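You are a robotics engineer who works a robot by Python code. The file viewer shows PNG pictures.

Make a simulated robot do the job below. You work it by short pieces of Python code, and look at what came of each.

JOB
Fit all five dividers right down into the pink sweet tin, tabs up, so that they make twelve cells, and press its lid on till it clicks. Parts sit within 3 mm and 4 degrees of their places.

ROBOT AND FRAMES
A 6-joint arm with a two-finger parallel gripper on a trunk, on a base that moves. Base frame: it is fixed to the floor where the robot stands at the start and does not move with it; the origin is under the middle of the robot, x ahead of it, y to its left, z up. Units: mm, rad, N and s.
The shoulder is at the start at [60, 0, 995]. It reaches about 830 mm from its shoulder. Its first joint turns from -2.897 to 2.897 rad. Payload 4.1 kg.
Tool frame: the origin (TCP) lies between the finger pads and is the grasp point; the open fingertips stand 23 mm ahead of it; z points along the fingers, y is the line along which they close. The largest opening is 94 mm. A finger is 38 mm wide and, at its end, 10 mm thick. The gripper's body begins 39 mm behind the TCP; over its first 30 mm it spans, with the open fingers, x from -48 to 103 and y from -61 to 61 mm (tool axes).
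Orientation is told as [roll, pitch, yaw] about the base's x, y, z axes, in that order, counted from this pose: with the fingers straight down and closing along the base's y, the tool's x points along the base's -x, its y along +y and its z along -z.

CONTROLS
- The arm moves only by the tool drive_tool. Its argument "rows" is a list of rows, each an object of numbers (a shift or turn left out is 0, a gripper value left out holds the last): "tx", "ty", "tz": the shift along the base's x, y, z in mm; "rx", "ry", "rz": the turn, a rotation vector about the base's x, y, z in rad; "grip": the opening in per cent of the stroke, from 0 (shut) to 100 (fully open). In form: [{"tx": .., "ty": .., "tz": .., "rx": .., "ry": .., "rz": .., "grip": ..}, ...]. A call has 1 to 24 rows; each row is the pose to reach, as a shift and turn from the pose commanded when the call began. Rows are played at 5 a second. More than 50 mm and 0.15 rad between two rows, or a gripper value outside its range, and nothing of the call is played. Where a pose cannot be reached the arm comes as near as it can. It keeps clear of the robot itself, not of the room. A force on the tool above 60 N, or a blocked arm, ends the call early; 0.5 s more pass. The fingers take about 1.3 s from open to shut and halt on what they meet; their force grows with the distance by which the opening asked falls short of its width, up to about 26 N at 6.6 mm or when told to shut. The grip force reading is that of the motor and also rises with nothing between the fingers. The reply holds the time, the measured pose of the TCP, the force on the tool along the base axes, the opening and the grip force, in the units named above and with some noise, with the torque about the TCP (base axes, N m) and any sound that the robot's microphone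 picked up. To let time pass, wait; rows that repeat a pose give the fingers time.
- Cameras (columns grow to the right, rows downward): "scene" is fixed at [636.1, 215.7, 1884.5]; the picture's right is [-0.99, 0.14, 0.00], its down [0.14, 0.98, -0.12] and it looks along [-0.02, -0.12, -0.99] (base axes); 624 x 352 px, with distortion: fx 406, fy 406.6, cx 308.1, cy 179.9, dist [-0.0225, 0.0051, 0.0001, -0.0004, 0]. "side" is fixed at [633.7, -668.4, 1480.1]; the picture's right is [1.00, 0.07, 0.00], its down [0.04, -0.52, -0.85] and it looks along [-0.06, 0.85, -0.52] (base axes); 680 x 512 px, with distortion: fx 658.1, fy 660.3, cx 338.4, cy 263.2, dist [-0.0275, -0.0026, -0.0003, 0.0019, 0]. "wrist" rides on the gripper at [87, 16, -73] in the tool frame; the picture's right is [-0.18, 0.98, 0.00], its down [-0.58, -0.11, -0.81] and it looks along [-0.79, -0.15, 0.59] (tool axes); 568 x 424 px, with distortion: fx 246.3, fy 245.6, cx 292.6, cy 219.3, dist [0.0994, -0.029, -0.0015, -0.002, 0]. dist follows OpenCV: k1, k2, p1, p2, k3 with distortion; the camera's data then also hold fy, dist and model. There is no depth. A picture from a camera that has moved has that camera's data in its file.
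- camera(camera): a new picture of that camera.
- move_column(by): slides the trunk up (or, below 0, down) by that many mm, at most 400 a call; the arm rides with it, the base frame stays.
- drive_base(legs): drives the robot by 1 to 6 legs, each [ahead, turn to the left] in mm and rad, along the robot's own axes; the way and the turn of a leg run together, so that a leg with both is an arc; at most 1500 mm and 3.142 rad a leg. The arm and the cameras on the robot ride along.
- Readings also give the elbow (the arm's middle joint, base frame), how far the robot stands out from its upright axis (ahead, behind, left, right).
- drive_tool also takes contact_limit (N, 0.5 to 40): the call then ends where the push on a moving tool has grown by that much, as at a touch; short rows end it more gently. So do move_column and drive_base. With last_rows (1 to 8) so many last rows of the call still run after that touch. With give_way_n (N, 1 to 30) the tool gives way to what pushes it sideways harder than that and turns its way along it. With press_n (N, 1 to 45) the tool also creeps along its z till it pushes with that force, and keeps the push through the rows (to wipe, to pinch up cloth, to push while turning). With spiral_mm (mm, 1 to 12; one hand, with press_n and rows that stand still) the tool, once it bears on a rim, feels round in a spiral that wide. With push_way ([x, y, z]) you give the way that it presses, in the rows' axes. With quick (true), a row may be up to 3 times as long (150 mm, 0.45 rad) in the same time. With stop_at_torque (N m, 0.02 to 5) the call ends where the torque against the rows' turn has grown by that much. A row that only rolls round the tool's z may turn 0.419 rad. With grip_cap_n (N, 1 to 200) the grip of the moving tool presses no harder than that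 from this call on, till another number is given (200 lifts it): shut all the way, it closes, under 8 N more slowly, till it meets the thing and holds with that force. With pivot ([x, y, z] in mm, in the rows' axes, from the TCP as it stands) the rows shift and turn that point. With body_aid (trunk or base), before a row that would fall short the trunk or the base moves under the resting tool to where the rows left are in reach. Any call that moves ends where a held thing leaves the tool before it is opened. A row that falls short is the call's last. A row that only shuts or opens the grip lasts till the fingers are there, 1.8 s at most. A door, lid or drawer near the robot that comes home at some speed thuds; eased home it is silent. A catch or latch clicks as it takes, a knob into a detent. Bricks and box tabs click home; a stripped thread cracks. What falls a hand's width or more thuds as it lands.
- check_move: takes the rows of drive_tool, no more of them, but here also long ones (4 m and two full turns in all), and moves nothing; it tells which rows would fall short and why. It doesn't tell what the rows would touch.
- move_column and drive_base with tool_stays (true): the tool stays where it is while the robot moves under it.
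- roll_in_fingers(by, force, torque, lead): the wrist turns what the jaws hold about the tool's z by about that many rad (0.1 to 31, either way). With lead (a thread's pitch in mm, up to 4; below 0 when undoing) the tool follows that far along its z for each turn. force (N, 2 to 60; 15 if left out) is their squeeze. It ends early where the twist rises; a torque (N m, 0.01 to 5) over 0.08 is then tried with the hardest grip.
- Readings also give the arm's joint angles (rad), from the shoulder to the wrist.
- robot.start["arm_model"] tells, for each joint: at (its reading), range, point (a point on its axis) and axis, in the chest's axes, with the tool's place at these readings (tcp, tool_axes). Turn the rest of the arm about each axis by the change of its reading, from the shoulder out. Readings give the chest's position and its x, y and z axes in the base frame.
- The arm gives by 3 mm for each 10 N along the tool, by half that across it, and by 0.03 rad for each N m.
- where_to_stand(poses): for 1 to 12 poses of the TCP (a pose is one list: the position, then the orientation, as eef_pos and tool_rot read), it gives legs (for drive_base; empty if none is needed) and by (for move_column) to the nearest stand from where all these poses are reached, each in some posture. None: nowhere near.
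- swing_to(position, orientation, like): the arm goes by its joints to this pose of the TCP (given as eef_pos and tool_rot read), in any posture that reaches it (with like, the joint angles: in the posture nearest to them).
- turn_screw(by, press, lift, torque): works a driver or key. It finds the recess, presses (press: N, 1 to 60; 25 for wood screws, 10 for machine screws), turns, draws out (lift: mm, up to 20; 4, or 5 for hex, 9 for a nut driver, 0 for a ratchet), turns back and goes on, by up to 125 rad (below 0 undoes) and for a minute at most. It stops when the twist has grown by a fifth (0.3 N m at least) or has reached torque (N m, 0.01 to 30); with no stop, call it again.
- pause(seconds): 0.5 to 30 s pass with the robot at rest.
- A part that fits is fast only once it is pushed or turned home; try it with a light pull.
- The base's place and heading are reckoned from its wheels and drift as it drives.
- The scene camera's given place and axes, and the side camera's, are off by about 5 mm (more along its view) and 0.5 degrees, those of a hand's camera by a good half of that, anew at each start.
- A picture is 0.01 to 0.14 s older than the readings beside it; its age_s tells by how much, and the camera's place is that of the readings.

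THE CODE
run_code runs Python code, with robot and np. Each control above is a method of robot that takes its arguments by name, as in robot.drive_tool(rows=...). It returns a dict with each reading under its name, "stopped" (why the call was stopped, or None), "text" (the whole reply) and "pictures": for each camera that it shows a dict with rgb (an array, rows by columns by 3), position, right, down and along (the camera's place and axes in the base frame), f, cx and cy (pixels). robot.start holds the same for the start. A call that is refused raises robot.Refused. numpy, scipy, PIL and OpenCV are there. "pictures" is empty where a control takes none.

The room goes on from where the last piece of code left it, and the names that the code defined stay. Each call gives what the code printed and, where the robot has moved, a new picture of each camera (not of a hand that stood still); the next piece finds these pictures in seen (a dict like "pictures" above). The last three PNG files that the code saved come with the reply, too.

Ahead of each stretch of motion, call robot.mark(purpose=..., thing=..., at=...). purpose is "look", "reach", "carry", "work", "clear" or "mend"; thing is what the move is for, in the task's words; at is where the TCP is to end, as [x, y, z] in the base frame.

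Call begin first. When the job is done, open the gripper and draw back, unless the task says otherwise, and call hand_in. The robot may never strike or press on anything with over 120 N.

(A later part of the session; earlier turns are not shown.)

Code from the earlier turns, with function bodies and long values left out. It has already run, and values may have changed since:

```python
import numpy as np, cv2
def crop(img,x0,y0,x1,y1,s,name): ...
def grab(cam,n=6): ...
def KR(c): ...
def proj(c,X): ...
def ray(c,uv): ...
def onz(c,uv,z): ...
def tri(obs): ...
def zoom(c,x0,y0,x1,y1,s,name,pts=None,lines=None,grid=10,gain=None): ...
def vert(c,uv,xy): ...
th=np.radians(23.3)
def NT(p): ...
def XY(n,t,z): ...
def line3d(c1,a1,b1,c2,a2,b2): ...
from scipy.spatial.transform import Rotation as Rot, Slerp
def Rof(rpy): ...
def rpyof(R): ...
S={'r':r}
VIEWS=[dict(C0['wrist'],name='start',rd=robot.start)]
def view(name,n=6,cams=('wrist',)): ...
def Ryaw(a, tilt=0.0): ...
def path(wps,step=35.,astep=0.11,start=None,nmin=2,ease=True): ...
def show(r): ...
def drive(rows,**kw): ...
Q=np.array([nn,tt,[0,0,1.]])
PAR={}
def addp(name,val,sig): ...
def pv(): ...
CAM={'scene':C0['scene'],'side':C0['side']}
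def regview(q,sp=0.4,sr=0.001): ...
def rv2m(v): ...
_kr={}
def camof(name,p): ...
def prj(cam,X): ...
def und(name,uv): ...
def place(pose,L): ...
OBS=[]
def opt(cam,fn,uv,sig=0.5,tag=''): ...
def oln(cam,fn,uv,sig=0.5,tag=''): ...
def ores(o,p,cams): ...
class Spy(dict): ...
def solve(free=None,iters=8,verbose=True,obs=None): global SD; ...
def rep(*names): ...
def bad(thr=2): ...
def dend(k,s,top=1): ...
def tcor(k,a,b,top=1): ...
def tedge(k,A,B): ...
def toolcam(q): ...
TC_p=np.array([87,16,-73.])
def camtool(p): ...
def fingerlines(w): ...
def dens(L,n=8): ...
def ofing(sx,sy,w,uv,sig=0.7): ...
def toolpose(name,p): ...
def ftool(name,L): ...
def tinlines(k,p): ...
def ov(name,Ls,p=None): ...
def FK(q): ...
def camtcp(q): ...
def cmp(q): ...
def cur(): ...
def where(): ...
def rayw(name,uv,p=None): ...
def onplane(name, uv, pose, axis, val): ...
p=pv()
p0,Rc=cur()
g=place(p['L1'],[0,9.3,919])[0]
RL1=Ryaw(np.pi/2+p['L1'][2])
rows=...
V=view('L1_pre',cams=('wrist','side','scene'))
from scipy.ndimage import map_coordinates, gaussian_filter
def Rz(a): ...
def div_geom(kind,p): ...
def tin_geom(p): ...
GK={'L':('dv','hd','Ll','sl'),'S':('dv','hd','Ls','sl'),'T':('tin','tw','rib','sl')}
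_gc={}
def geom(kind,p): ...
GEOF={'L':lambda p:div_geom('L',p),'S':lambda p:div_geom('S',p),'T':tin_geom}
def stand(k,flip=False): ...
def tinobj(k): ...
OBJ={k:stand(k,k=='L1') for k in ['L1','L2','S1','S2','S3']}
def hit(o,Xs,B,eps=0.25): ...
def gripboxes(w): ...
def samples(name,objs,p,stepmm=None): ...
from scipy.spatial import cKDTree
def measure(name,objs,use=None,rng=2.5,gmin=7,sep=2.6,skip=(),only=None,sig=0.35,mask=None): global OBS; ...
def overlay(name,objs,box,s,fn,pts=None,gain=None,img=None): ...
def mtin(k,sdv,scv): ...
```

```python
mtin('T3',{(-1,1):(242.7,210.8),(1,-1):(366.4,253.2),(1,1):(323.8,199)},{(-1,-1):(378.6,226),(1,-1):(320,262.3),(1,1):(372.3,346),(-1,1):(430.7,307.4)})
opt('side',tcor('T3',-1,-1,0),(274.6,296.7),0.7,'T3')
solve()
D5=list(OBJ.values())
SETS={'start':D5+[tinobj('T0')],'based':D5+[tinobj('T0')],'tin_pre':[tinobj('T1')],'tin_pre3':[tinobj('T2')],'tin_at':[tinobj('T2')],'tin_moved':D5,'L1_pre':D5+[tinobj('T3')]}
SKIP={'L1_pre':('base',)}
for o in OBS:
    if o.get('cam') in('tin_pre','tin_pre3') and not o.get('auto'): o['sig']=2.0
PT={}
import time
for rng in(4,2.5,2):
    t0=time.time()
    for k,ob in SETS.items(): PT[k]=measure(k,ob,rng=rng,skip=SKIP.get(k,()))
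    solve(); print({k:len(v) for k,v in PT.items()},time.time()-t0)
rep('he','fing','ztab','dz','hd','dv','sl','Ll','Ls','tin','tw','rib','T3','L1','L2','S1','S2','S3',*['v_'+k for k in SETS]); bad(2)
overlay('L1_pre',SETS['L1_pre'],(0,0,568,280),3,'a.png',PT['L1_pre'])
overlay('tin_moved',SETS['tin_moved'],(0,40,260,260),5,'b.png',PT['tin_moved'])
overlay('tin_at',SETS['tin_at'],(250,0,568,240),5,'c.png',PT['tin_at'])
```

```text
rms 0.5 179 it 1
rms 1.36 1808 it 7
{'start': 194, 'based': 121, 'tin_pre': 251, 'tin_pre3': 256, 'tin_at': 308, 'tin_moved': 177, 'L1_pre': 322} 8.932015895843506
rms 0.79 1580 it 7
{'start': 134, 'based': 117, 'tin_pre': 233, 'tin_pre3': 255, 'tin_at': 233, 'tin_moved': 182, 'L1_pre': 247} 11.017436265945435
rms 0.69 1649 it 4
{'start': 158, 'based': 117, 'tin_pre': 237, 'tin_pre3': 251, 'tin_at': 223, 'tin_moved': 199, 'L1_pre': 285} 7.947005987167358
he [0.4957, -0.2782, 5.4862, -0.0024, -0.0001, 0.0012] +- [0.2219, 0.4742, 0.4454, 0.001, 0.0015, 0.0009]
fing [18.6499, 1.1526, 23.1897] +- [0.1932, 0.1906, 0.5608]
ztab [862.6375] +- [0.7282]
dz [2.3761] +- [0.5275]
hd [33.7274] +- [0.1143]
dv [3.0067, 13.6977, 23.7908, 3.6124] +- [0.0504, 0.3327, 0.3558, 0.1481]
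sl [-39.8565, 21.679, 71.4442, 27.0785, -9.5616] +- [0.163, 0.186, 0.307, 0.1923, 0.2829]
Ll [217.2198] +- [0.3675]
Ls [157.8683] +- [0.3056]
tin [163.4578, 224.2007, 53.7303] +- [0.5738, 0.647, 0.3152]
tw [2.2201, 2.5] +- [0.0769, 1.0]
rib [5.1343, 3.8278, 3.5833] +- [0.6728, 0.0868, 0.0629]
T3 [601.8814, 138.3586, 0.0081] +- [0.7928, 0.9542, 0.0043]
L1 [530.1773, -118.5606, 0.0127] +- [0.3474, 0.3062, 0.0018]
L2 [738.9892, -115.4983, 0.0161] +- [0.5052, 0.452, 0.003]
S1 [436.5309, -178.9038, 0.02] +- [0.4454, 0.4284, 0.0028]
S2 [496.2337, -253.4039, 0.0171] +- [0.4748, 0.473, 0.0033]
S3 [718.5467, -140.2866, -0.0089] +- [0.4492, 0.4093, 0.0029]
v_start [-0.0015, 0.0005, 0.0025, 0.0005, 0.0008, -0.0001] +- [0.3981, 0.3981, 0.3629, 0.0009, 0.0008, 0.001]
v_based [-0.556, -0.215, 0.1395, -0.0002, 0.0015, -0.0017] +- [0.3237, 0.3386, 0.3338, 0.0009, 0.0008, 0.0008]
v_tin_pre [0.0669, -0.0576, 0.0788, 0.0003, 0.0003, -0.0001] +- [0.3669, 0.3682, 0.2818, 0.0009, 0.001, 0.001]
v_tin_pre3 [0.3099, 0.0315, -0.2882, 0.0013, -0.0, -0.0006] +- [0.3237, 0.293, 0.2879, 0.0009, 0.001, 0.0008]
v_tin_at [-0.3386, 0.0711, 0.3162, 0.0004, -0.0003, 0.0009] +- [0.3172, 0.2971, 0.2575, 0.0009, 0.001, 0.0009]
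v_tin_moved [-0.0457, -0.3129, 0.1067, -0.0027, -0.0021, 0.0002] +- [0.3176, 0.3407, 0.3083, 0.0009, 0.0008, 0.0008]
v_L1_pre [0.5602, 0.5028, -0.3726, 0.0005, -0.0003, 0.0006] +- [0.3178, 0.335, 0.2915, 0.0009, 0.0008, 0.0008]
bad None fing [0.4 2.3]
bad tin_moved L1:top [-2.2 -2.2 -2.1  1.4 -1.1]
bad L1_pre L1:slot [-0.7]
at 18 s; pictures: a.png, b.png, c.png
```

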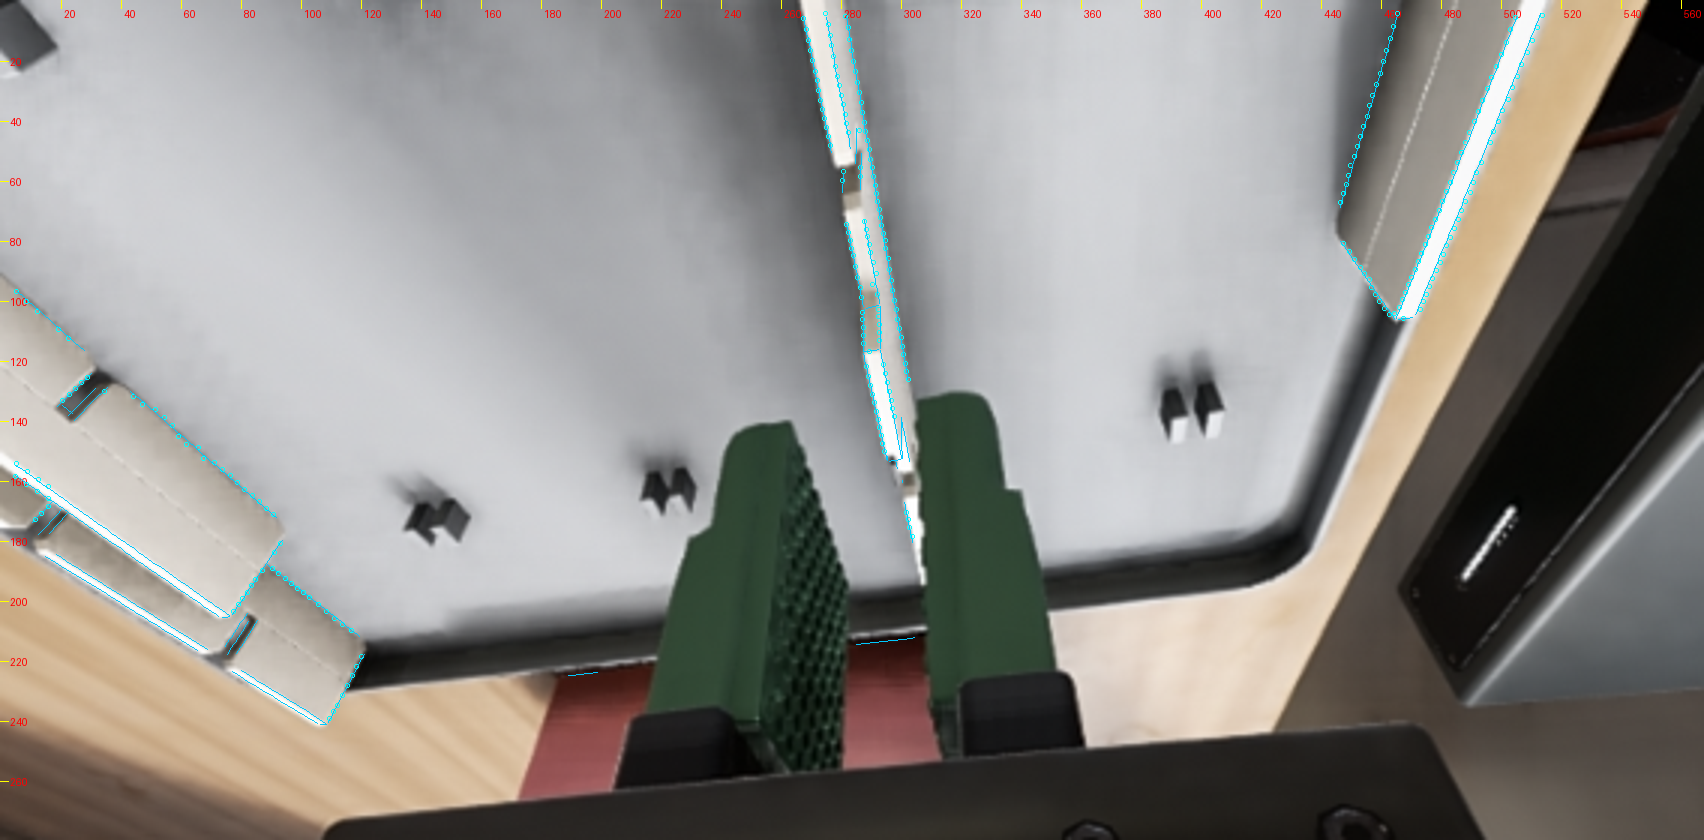

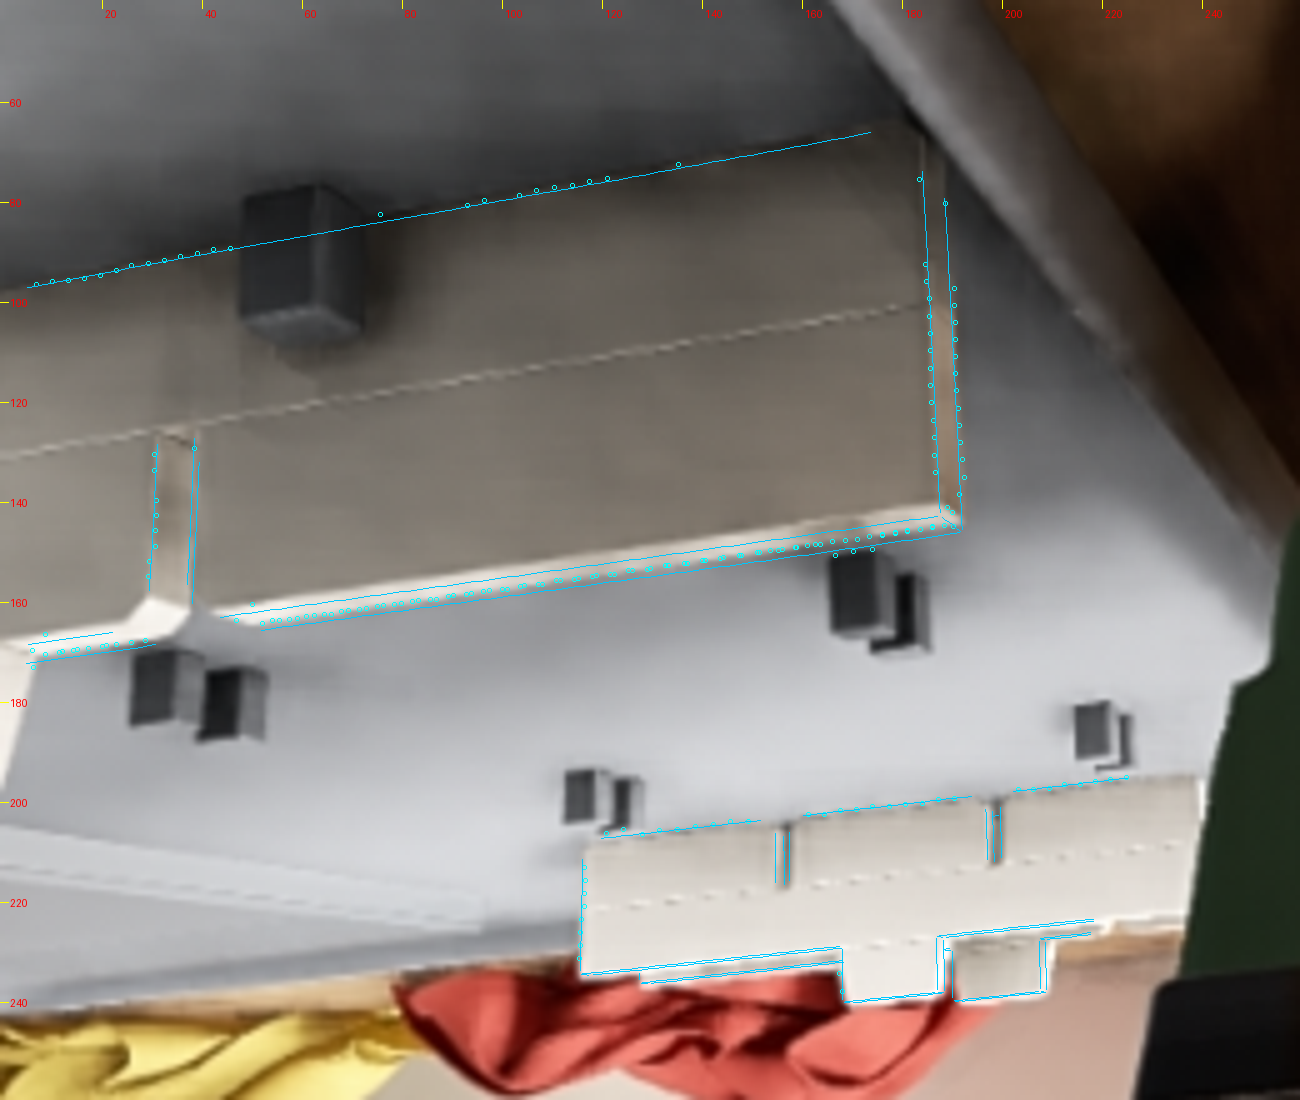

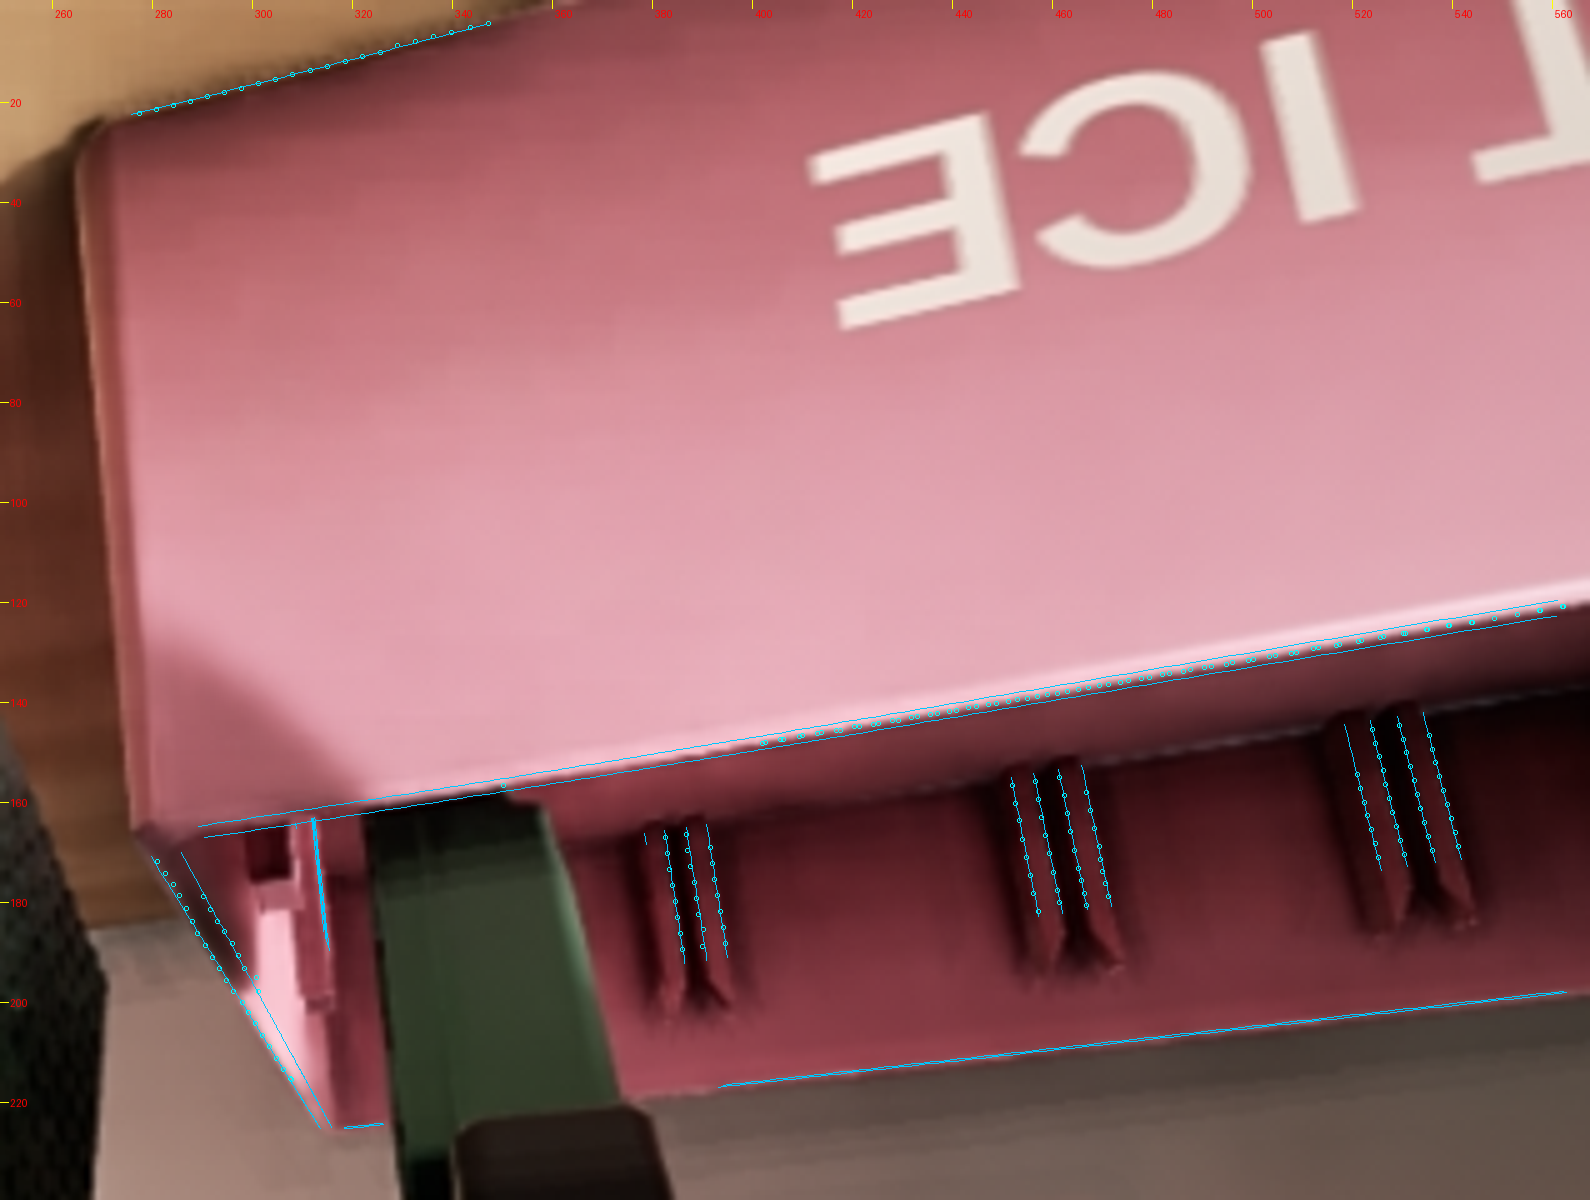

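```python
def firsthit(o,D,B):
    D=np.where(np.abs(D)<1e-9,1e-9,D); res=np.full(len(D),np.inf)
    for lo,hi in B:
        t1=(lo-o)/D; t2=(hi-o)/D; tn=np.minimum(t1,t2).max(1); tf=np.maximum(t1,t2).min(1)
        res=np.where((tn<tf)&(tf>0),np.minimum(res,tn),res)
    return res
def issil(name,ob,ei,p):
    cam=camof(name,p); o,R=ob[1](p); tags,E,B=geom(ob[0],p); c=(cam[2]-o)@R; m=E[ei].mean(0); v=m-c; d=np.linalg.norm(v)
    n=np.cross(v,E[ei][1]-E[ei][0]); n/=np.linalg.norm(n)
    h=firsthit(c,np.array([(v+s*0.05*n)/d for s in(-1,1)]),B)
    return np.abs(h-d).max()>3
def measure(name,objs,use=None,rng=2.5,gmin=7,sep=2.6,skip=(),only=None,sig=0.35,mask=None,sepc=4.2,img=None,key=None):
    p=pv(); sm=samples(name,objs,p); img=(img or CAM[name])['rgb'].astype(float)
    keys=[ob[2] for ob in objs]
    OBS[:]=[o for o in OBS if not(o.get('auto') and o['cam']==name and o['auto'] in (use or keys) and o.get('key')==key)]
    if not sm: return np.zeros((0,2))
    sil=np.array([issil(name,objs[s['oi']],s['ei'],p) for s in sm])
    alluv=np.concatenate([s['uv'] for s in sm]); allid=np.concatenate([[i]*len(s['uv']) for i,s in enumerate(sm)]); tree=cKDTree(alluv); allt=np.concatenate([s['t'] for s in sm])
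    ds=np.arange(-rng-1,rng+1.01,.25); got=[]
    for i,s in enumerate(sm):
        if s['tag'] in skip or (only and s['tag'] not in only) or (use is not None and keys[s['oi']] not in use): continue
        pts=[]; last=None; sp=sep if (sil[i] or s['tag']=='rib') else max(sepc,rng*1.5)
        for uv,t,de in zip(s['uv'],s['t'],s['dend']):
            if de<1.5 or (last is not None and np.linalg.norm(uv-last)<2.5): continue
            if mask is not None and not mask(uv): continue
            nb=[j for j in tree.query_ball_point(uv,sp) if allid[j]!=i and (abs(allt[j]@t)>.8 or np.linalg.norm(alluv[j]-uv)<1.5) and not(sil[i] and not sil[allid[j]] and s['tag']!='rib' and np.linalg.norm(alluv[j]-uv)>1.6)]
            if nb: continue
            last=uv; n=np.array([-t[1],t[0]]); G=uv+ds[:,None,None]*n+np.array([-1,0,1.])[None,:,None]*t
            pr=np.stack([map_coordinates(img[...,c],[G[...,1],G[...,0]],order=1,mode='nearest').mean(1) for c in range(3)],1)
            g=np.linalg.norm(pr[4:]-pr[:-4],axis=1)/np.sqrt(3); dd=ds[2:-2]; g=np.convolve(g,[.25,.5,.25],'same')
            pk=[j for j in range(2,len(g)-2) if g[j]>=g[j-1] and g[j]>g[j+1] and g[j]>gmin]
            if not pk: continue
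            j=max(pk,key=lambda j:g[j]*np.exp(-.5*(dd[j]/(rng*.6))**2))
            lo=j;hi=j
            while lo>0 and g[lo-1]>.6*g[j] and g[lo-1]<=g[lo]+.5: lo-=1
            while hi<len(g)-1 and g[hi+1]>.6*g[j] and g[hi+1]<=g[hi]+.5: hi+=1
            ww=g[lo:hi+1]-.6*g[j]; d=(ww*dd[lo:hi+1]).sum()/ww.sum()
            pts.append(uv+d*n)
        if pts:
            ob=objs[s['oi']]
            def fn(p,ob=ob,ei=s['ei']):
                o,R=ob[1](p); return geom(ob[0],p)[1][ei]@R.T+o
            pts=np.array(pts); oln(name,fn,pts,sig*np.sqrt(max(1,len(pts)/3)),ob[2]+':'+s['tag']); OBS[-1]['auto']=ob[2]; OBS[-1]['key']=key; got.append(pts)
    return np.concatenate(got) if got else np.zeros((0,2))
for rng in(3,2.5,2):
    for k,ob in SETS.items(): PT[k]=measure(k,ob,rng=rng,skip=SKIP.get(k,()))
    solve()
rep('he','fing','ztab','dz','hd','dv','sl','Ll','Ls','tin','tw','rib','T3','L1','L2','S1','S2','S3',*['v_'+k for k in SETS]); bad(1.5)
overlay('tin_pre3',SETS['tin_pre3'],(290,0,568,200),5,'a.png',PT['tin_pre3'])
overlay('tin_moved',SETS['tin_moved'],(0,40,260,260),5,'b.png',PT['tin_moved'])
```

```text
rms 0.64 1615 it 6
rms 0.61 1657 it 7
rms 0.56 1659 it 4
he [0.722, 0.4085, 5.3803, 0.0001, -0.002, 0.0015] +- [0.2189, 0.4647, 0.4445, 0.0009, 0.0015, 0.0009]
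fing [18.5766, 1.1379, 22.7378] +- [0.1921, 0.1904, 0.556]
ztab [862.1464] +- [0.7002]
dz [2.7239] +- [0.4986]
hd [33.7081] +- [0.1129]
dv [3.1279, 13.9145, 23.6291, 4.8459] +- [0.0493, 0.2622, 0.2708, 0.0973]
sl [-39.5894, 22.3432, 72.3575, 27.7996, -9.1528] +- [0.1541, 0.1458, 0.205, 0.1792, 0.1882]
Ll [217.3977] +- [0.3637]
Ls [158.0163] +- [0.3002]
tin [163.8992, 224.63, 53.8713] +- [0.562, 0.574, 0.3054]
tw [2.5924, 2.5] +- [0.0902, 1.0]
rib [4.3398, 3.8356, 3.6153] +- [0.6377, 0.087, 0.0629]
T3 [602.1285, 138.5725, 0.0071] +- [0.7912, 0.9362, 0.0043]
L1 [530.3091, -118.6432, 0.0137] +- [0.347, 0.3019, 0.0018]
L2 [739.0402, -116.0717, 0.0149] +- [0.4982, 0.4452, 0.0027]
S1 [436.5146, -179.3344, 0.0153] +- [0.4258, 0.4207, 0.0026]
S2 [495.2634, -254.159, 0.0209] +- [0.4462, 0.4644, 0.0029]
S3 [718.4565, -140.9669, -0.0107] +- [0.4443, 0.4058, 0.0028]
v_start [-0.0067, -0.0095, 0.1381, -0.0, -0.0001, -0.0] +- [0.3981, 0.3981, 0.3534, 0.0009, 0.0008, 0.001]
v_based [-0.2915, -0.2987, 0.0733, -0.0004, 0.0009, -0.0015] +- [0.3238, 0.3366, 0.333, 0.0008, 0.0008, 0.0008]
v_tin_pre [0.0265, -0.1936, -0.1925, 0.0001, 0.0001, -0.0002] +- [0.3671, 0.3681, 0.2809, 0.001, 0.0009, 0.001]
v_tin_pre3 [0.1043, -0.1199, -0.2181, 0.0007, 0.0001, -0.0004] +- [0.3245, 0.2935, 0.287, 0.0009, 0.001, 0.0008]
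v_tin_at [-0.241, 0.2497, 0.3716, 0.0001, -0.0002, 0.0006] +- [0.3176, 0.2972, 0.2565, 0.0009, 0.001, 0.0009]
v_tin_moved [-0.3568, -0.0544, 0.9055, -0.0011, -0.0012, -0.0004] +- [0.3143, 0.3388, 0.3101, 0.0009, 0.0008, 0.0008]
v_L1_pre [0.7676, 0.4508, -1.0984, -0.0003, -0.0, 0.001] +- [0.3173, 0.3327, 0.2849, 0.0009, 0.0008, 0.0008]
bad None fing [0.5 2.2]
bad start L1:slot [-1.1  0.8]
bad start L1:slot [-0.5 -0.7]
bad start L1:slot [-0.9]
bad start S2:end [ 0.8 -0.4 -0.4]
bad based L2:bot [ 0.2 -0.4 -0.2 -1.5 -0.4 -0.9]
bad tin_moved L1:tabv [-1.  -0.5  0.1  0.5]
bad tin_moved L1:slot [0.6]
bad L1_pre L1:slot [ 1.1  0.1 -0. ]
bad L1_pre L1:slot [-1.1  0.1  1.6 -0.1]
bad L1_pre L2:slot [ 1.8 -0.5 -0.5]
at 18 s; pictures: a.png, b.png
```

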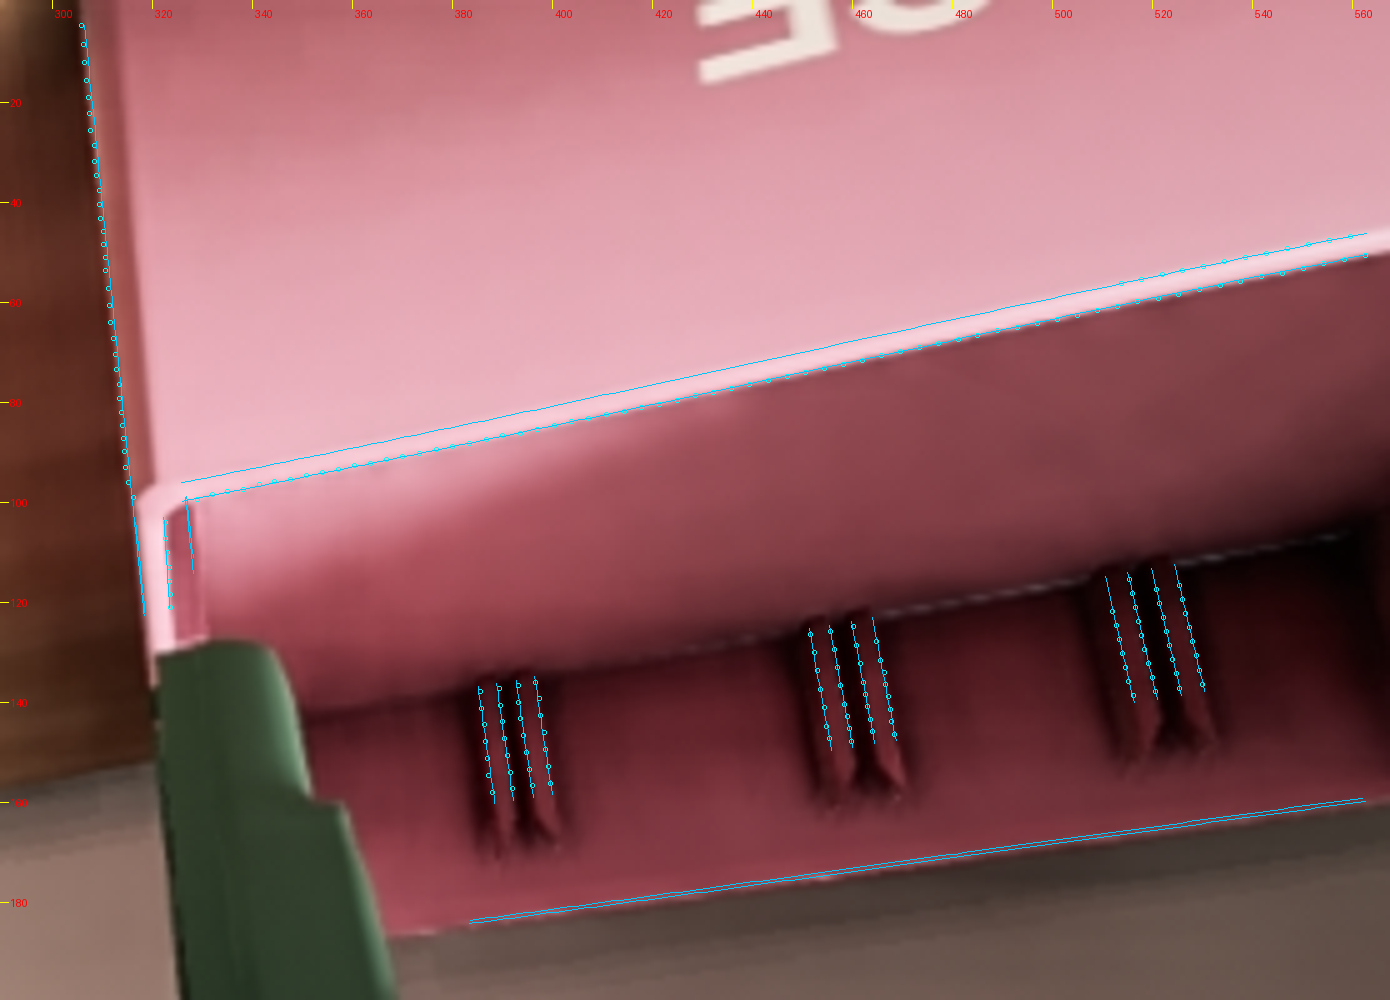

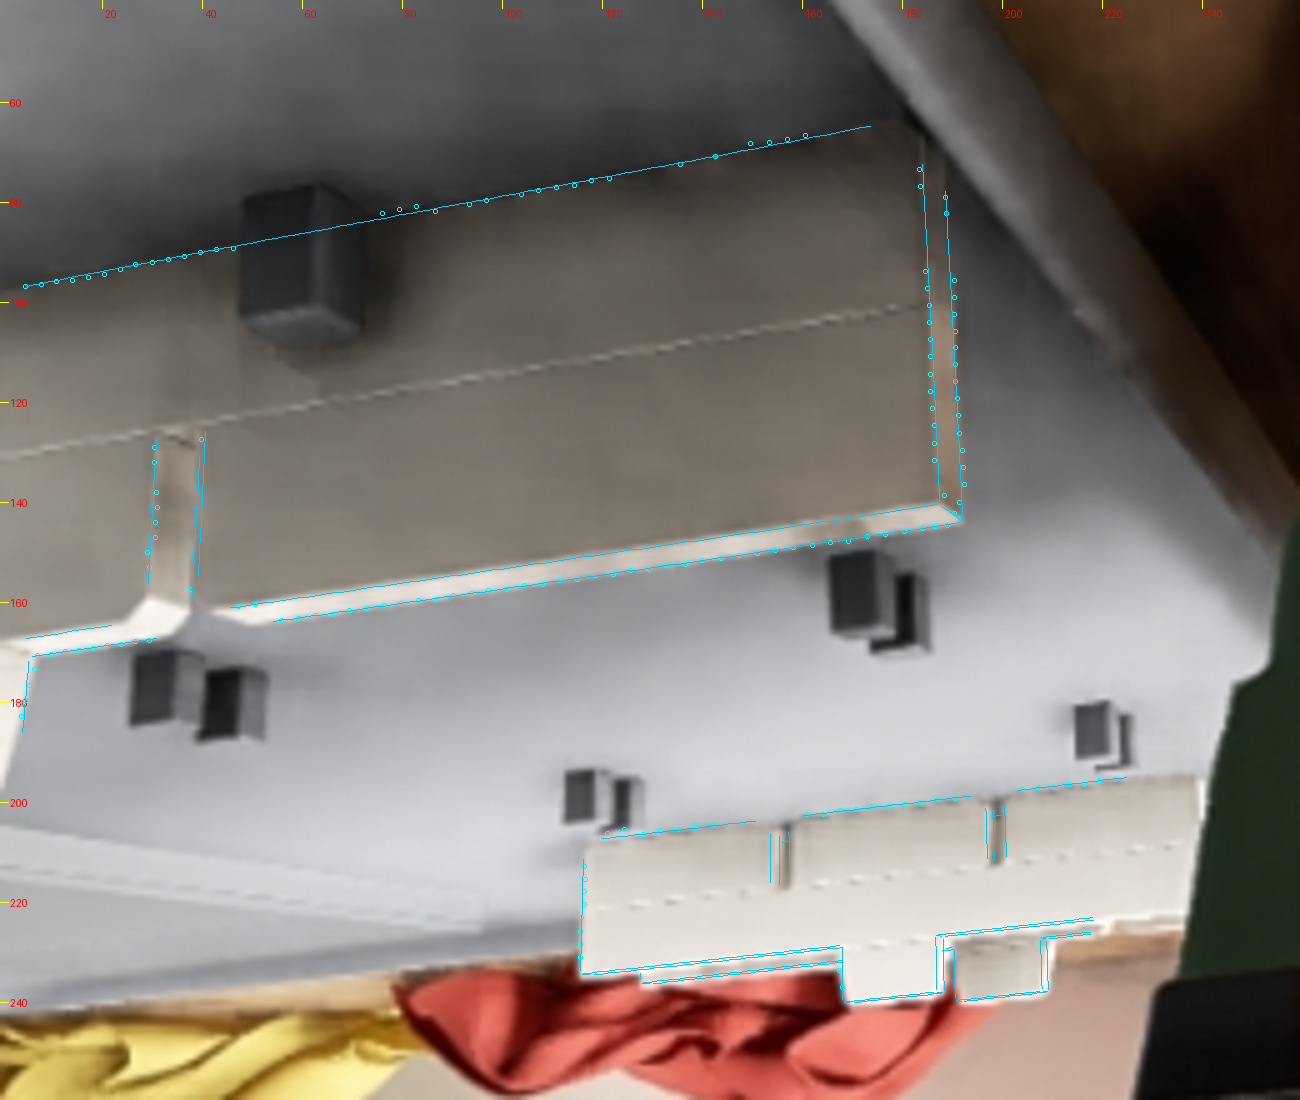

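```python
zoom(CAM['tin_moved'],150,45,210,105,16,'a.png',gain=(10,140))
zoom(CAM['L1_pre'],0,100,135,250,8,'b.png',gain=(100,255))
zoom(CAM['L1_pre'],425,50,485,120,14,'c.png',gain=(60,230))
```

```text
at 18 s; pictures: a.png, b.png, c.png
```

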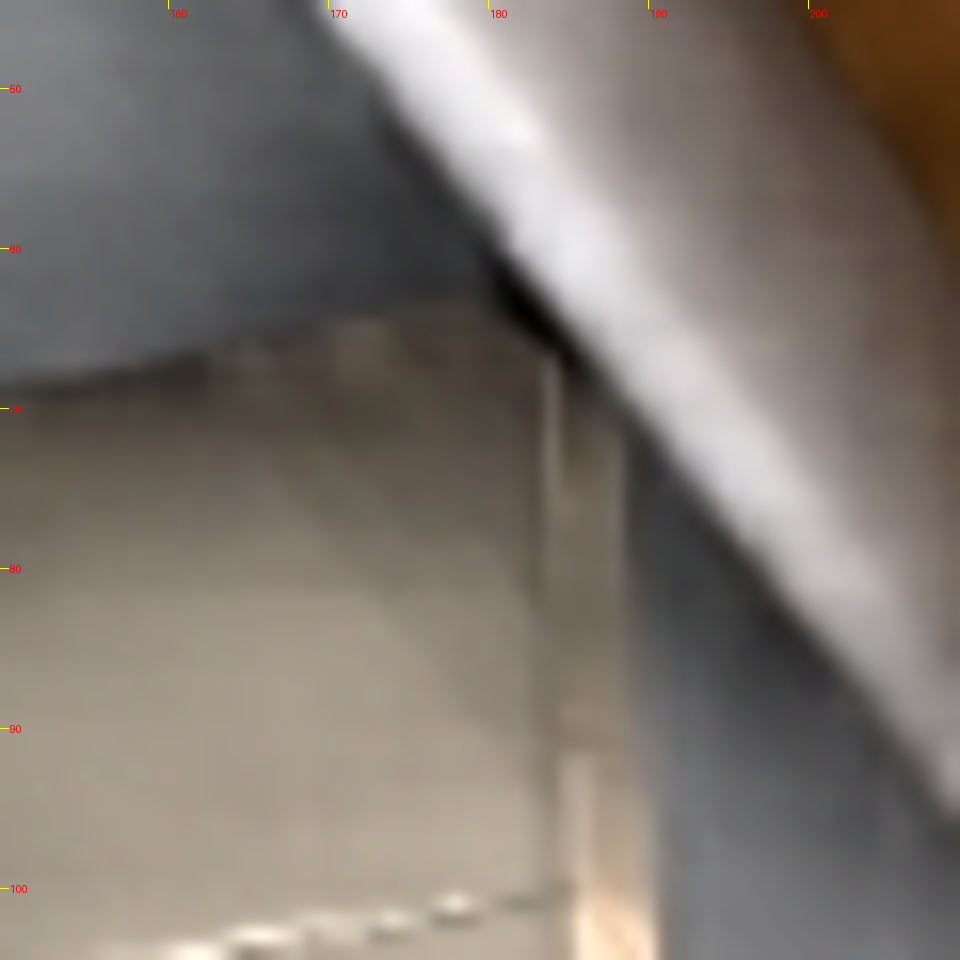

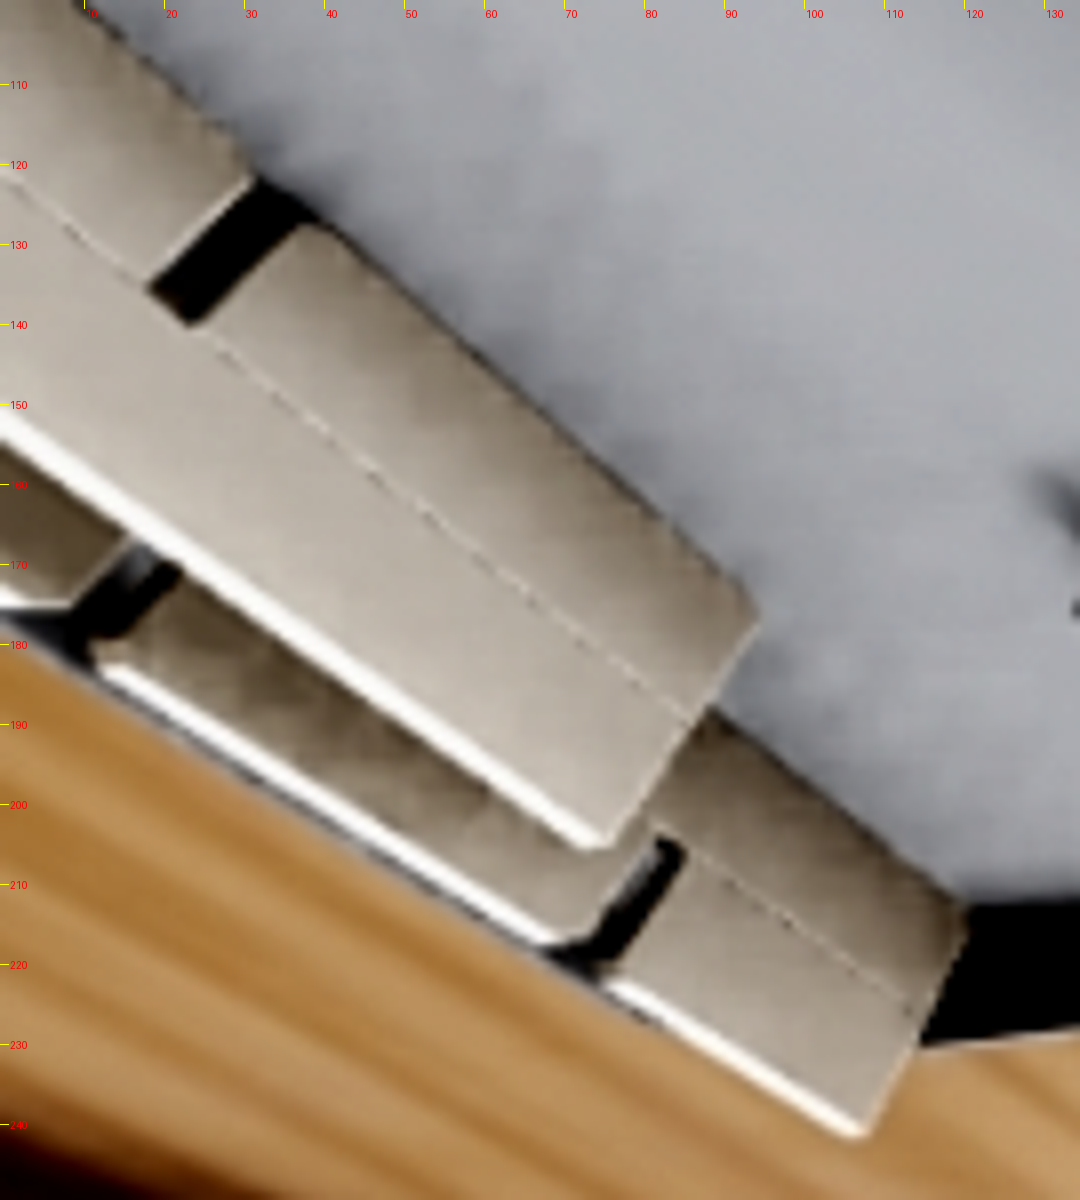

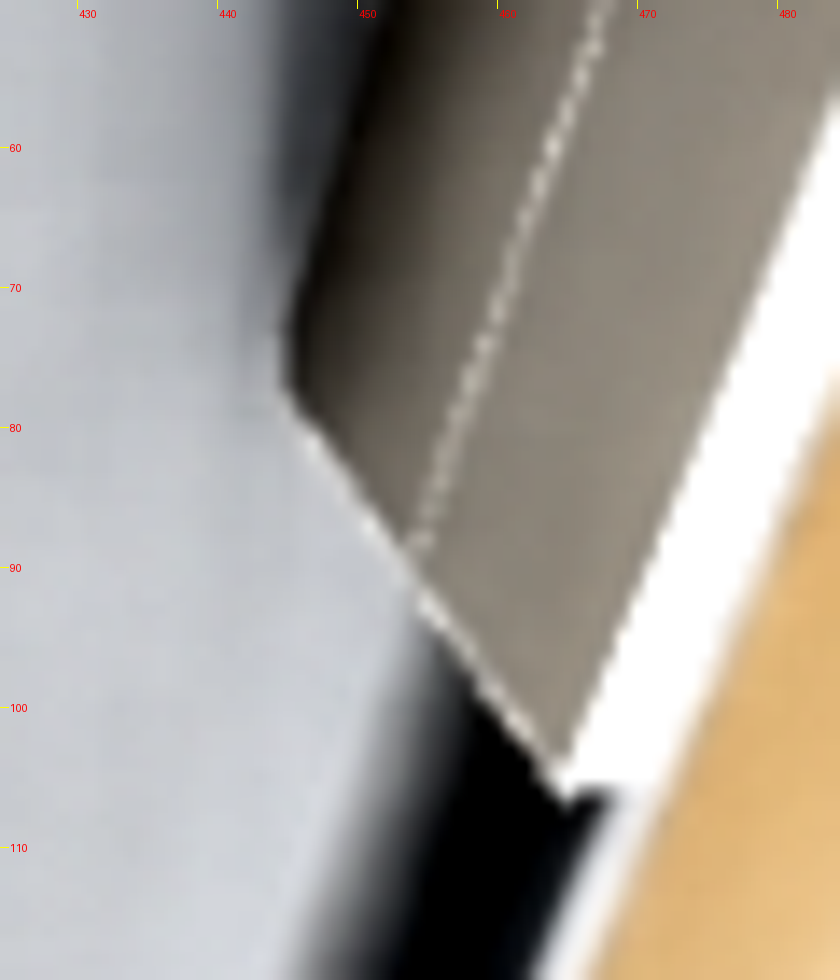

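```python
CHEST=np.mean([q['rd']['chest position'] for q in VIEWS[1:]],0)
HEAD=np.mean([np.arctan2(q['rd']['chest axes'][0][1],q['rd']['chest axes'][0][0]) for q in VIEWS[1:]])
def fused(q,rd):
    c,Rw=camtcp(q); f,Rf=FK(rd['joint angles']); Ca=np.array(rd['chest axes']).T
    return (c+np.array(rd['eef_pos'])+Ca@f+rd['chest position'])/3,Rot.from_matrix([Rw,Rof(rd['tool_rot']),Ca@Rf]).mean().as_matrix()
def regview(q,sp=0.5,sr=0.001):
    CAM[q['name']]=q; _kr.pop(q['name'],None); c,Rw=camtcp(q); f,Rf=fused(q,q['rd'])
    camp=f+Rf@TC_p; v=np.r_[Q@(camp-q['position']),Q@Rot.from_matrix(Rf@Rw.T).as_rotvec()]
    addp('v_'+q['name'],v,[sp]*3+[sr]*3)
for q in VIEWS: regview(q)
def cur():
    return fused(robot.camera(camera='wrist')['pictures']['wrist'],S['r'])
def curv(name):
    o,R=toolpose(name,pv()); return Q.T@o,Q.T@R
def where():
    p,R=cur(); print('TCP',NT(p),(rpyof(R)-[0,0,th]).round(4).tolist())
for k in SETS: SKIP[k]=SKIP.get(k,())+('slot',)
def mslot(name,k,pts,side):
    # pts: (index or sign, pixel) of a slot's closed end on the face local x = side*t/2
    ob=OBJ[k]
    for i,uv in pts:
        def fn(p,i=i):
            o,R=ob[1](p); y=p['sl'][i] if k[0]=='L' else i*p['sl'][3]
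            return o+R@np.array([side*p['dv'][0]/2,y,p['hd'][0]/2+p['sd'][0]*(1 if k[0]=='S' else -1)])
        opt(name,fn,uv,0.5,k+'slot')
addp('sd',[0.3],1)
mslot('start','L1',[(2,(400.3,101.8)),(1,(440.3,79.8)),(0,(497.3,46))],1); mslot('tin_moved','L1',[(0,(34.6,125))],1)
mslot('based','L2',[(1,(330,148.7)),(2,(359.5,143.5))],-1); mslot('L1_pre','L2',[(2,(82.7,204.8))],-1)
mslot('based','S3',[(-1,(287.3,145.2)),(1,(317.9,140.3))],-1); mslot('L1_pre','S3',[(1,(20.2,137.7))],-1); mslot('tin_moved','S3',[(-1,(156.3,217.3)),(1,(198.8,212.6))],-1)
mslot('start','S2',[(-1,(333.4,115.8)),(1,(366.8,95))],-1); mslot('start','S1',[(-1,(366.6,45.5)),(1,(414.2,11.5))],-1)
PAR['dv'][0][3]=PAR['dv'][1][3]=3.9; PAR['dv'][2][3]=0.05
solve()
for rng in(2,):
    for k,ob in SETS.items(): PT[k]=measure(k,ob,rng=rng,skip=SKIP.get(k,()))
    solve()
rep('he','ztab','dz','hd','dv','sl','sd','Ll','Ls','tin','tw','rib','T3','L1','L2'); bad(1.7)
for k in SETS: print(k,(PAR['v_'+k][0]-PAR['v_'+k][1]).round(4).tolist())
p=pv(); z0=p['ztab'][0]+p['dz'][0]
g=place(p['L1'],[0,-p['sl'][4],z0+49])[0]; RL1=Ryaw(np.pi/2+p['L1'][2]); print(g)
s0=curv('L1_pre'); print(NT(s0[0]))
robot.mark(purpose='reach',thing='first long divider',at=XY(*g).tolist())
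r=drive(path([(XY(g[0],g[1],945),RL1),(XY(*g),RL1)],step=16,start=s0)); where()
w=view('L1_at'); regview(w)
overlay('L1_at',D5,(0,0,568,280),3,'a.png')
```

```text
rms 0.63 1691 it 6
rms 0.51 1634 it 3
he [0.8923, 0.1238, 5.187, -0.0008, -0.0028, 0.0017] +- [0.2249, 0.4739, 0.4829, 0.0009, 0.0015, 0.001]
ztab [862.1044] +- [0.7436]
dz [2.432] +- [0.5307]
hd [33.6718] +- [0.119]
dv [3.1319, 13.9108, 23.9024, 3.9] +- [0.0545, 0.2588, 0.3086, 0.05]
sl [-39.9899, 21.5868, 71.3266, 27.0514, -9.8327] +- [0.2009, 0.2211, 0.3096, 0.1845, 0.222]
sd [0.0488] +- [0.1599]
Ll [217.9805] +- [0.4053]
Ls [158.1794] +- [0.3232]
tin [163.6619, 224.5468, 53.7953] +- [0.5769, 0.6565, 0.325]
tw [2.5745, 2.5] +- [0.0939, 1.0]
rib [5.1455, 3.8145, 3.6127] +- [0.6571, 0.0867, 0.0621]
T3 [602.4744, 138.3637, 0.006] +- [0.8192, 0.9671, 0.0043]
L1 [530.4226, -118.7075, 0.0123] +- [0.4033, 0.3508, 0.0018]
L2 [739.3551, -116.2317, 0.0153] +- [0.5481, 0.4847, 0.003]
bad None fing [0.3 2.3]
bad start L1slot [-1.1 -0.8]
start [-0.0066, -0.0107, -0.1183, 0.0001, 0.0004, -0.0]
based [-0.1119, -0.3412, 0.1121, -0.0003, 0.0009, -0.0013]
tin_pre [0.1039, -0.2407, 0.2493, 0.0001, -0.0001, -0.0001]
tin_pre3 [0.036, 0.4118, -0.4119, 0.0008, 0.0001, 0.0002]
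tin_at [-0.2244, -0.0603, 0.0189, -0.0, -0.0001, 0.0002]
tin_moved [-0.2967, -0.0924, 0.6306, -0.001, -0.0014, -0.0006]
L1_pre [0.5033, 0.37, -0.5051, -0.0002, 0.0004, 0.0011]
[ 530.3  -108.88  913.54]
[ 531.31 -109.77  961.99]
t 19.7 NT [ 530.75 -108.81  913.4 ] rpy [0.002, 0.005, 1.5813] F [ 0.54 -0.01  0.2 ] T [-0.   -0.03  0.02] w 17.0 gf 0.0 stop None
    joint angles: [0.227, 0.194, 0.0, 2.129, -0.009, 0.819, -1.805] | joints allow a turn about the tool's z of: [4.712, -1.222]
TCP [ 530.73 -108.68  913.75] [0.0014, 0.0054, 1.5822]
at 20 s; pictures: scene, wrist, side, a.png
```

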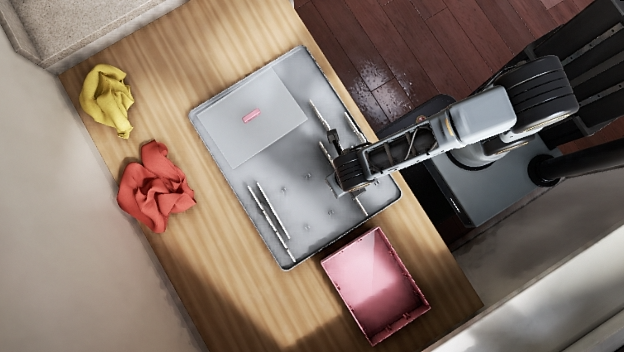

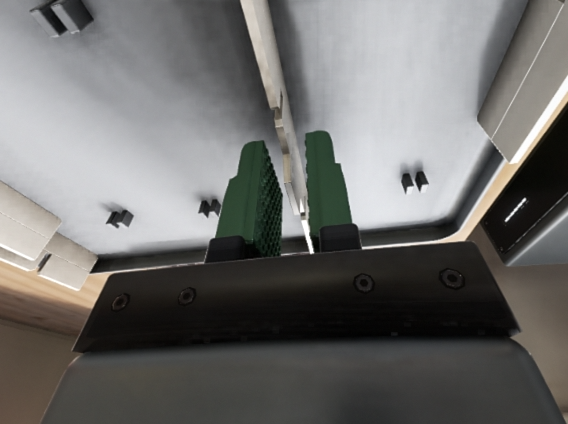

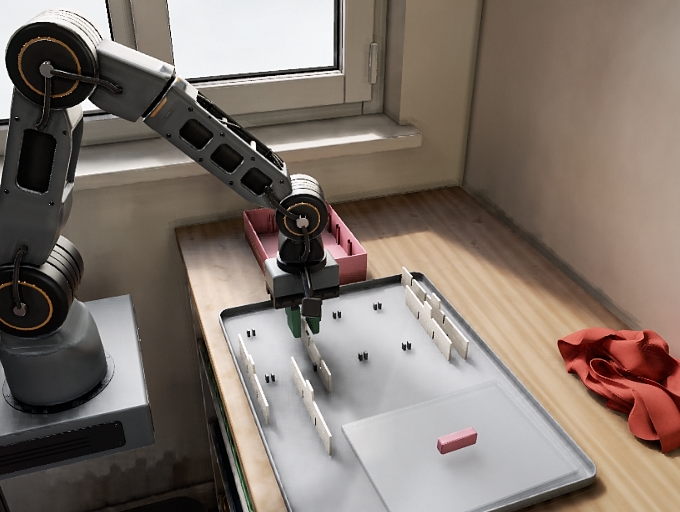

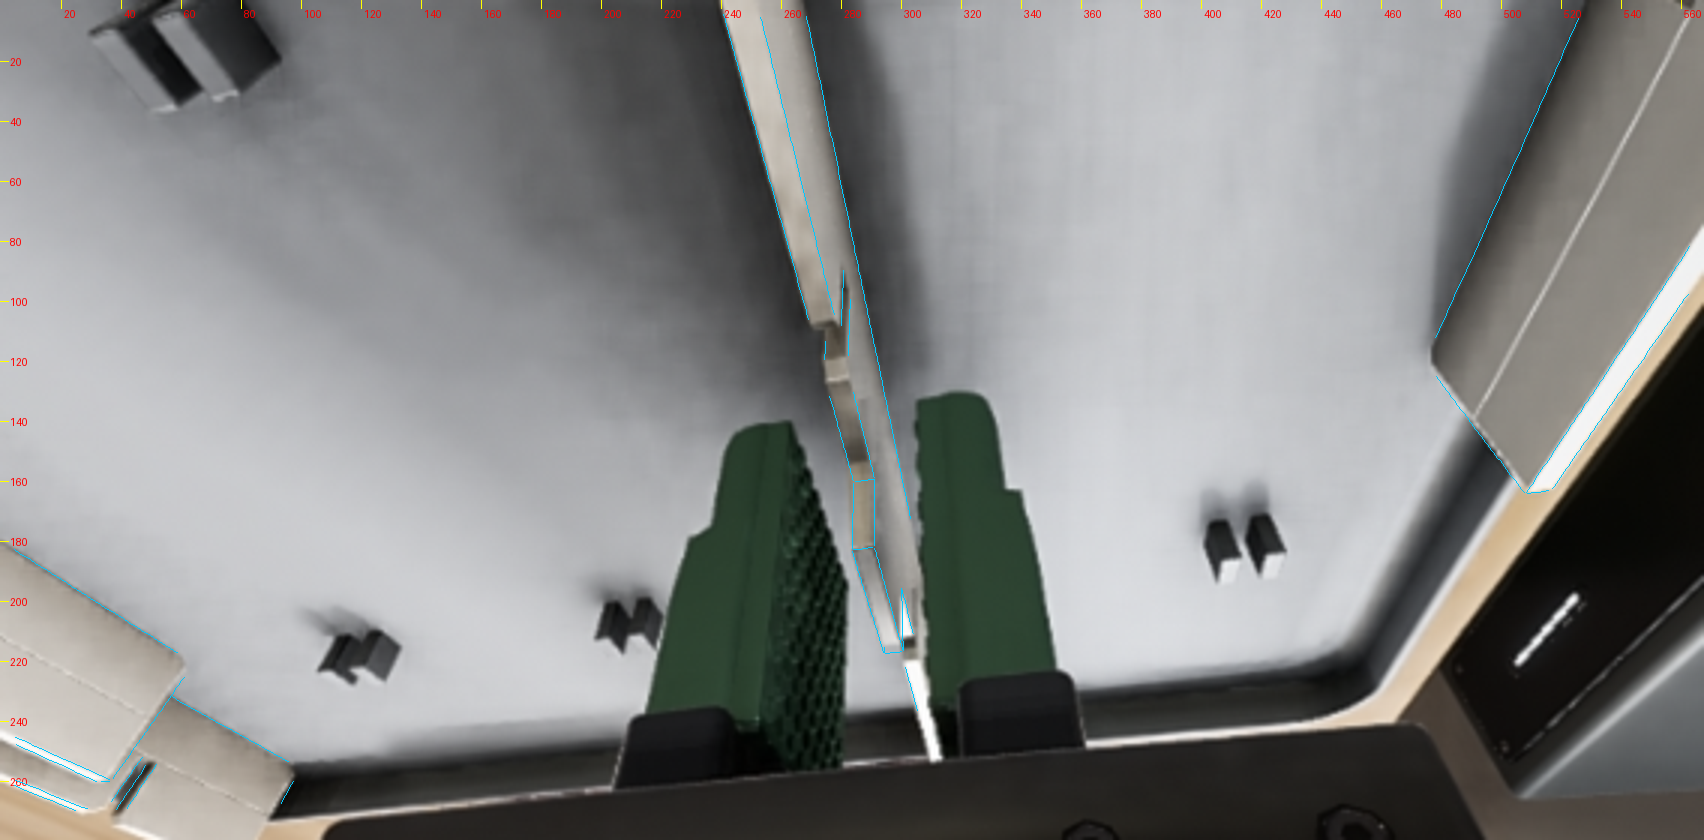

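```python
for k in SETS: SKIP[k]=SKIP[k]+('tabx0',)
OBS[:]=[o for o in OBS if 'tabx0' not in o['tag']]
r=drive([{'grip':0}]); where()
w=view('L1_grip'); regview(w)
for k in('L1_at',):
    SETS[k]=D5; SKIP[k]=('slot','tabx0')
    for rng in(2.5,2): PT[k]=measure(k,D5,rng=rng,skip=SKIP[k]); solve()
k='L1_grip'; SETS[k]=D5; SKIP[k]=('slot','tabx0')
for rng in(2.5,2): PT[k]=measure(k,D5,use=['L2','S1','S2','S3'],rng=rng,skip=SKIP[k]); solve()
rep('he','ztab','dz','L1','Ll','Ls'); 
for k in('L1_at','L1_grip'): o,R=curv(k); print(k,NT(o),(rpyof(R)-[0,0,th]).round(4).tolist())
overlay('L1_grip',D5,(200,0,380,260),5,'a.png')
```

```text
t 20.5 NT [ 530.65 -108.77  913.3 ] rpy [0.002, 0.005, 1.5813] F [-0.47 -0.34 -0.2 ] T [ 0.   -0.02  0.02] w 2.4 gf 26.0 stop None
    mean force: [0.17, 0.14, 0.0] | joint angles: [0.227, 0.194, 0.0, 2.129, -0.009, 0.819, -1.805] | joints allow a turn about the tool's z of: [4.712, -1.222]
TCP [ 530.72 -108.64  913.68] [0.0014, 0.0054, 1.5823]
rms 0.53 1964 it 5
rms 0.53 1961 it 7
rms 0.52 2127 it 5
rms 0.52 2126 it 1
he [0.8803, 0.6254, 5.3118, 0.0008, -0.003, 0.0017] +- [0.2083, 0.4542, 0.4111, 0.0008, 0.0014, 0.0009]
ztab [862.2054] +- [0.729]
dz [2.3175] +- [0.5234]
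L1 [530.6423, -119.1796, 0.0108] +- [0.2885, 0.3098, 0.0017]
Ll [217.9012] +- [0.3797]
Ls [158.3938] +- [0.2995]
L1_at [ 530.72 -108.3   913.65] [0.001, 0.0056, 1.5823]
L1_grip [ 530.8  -108.38  913.55] [0.0013, 0.0055, 1.5825]
at 21 s; pictures: scene, wrist, side, a.png
```

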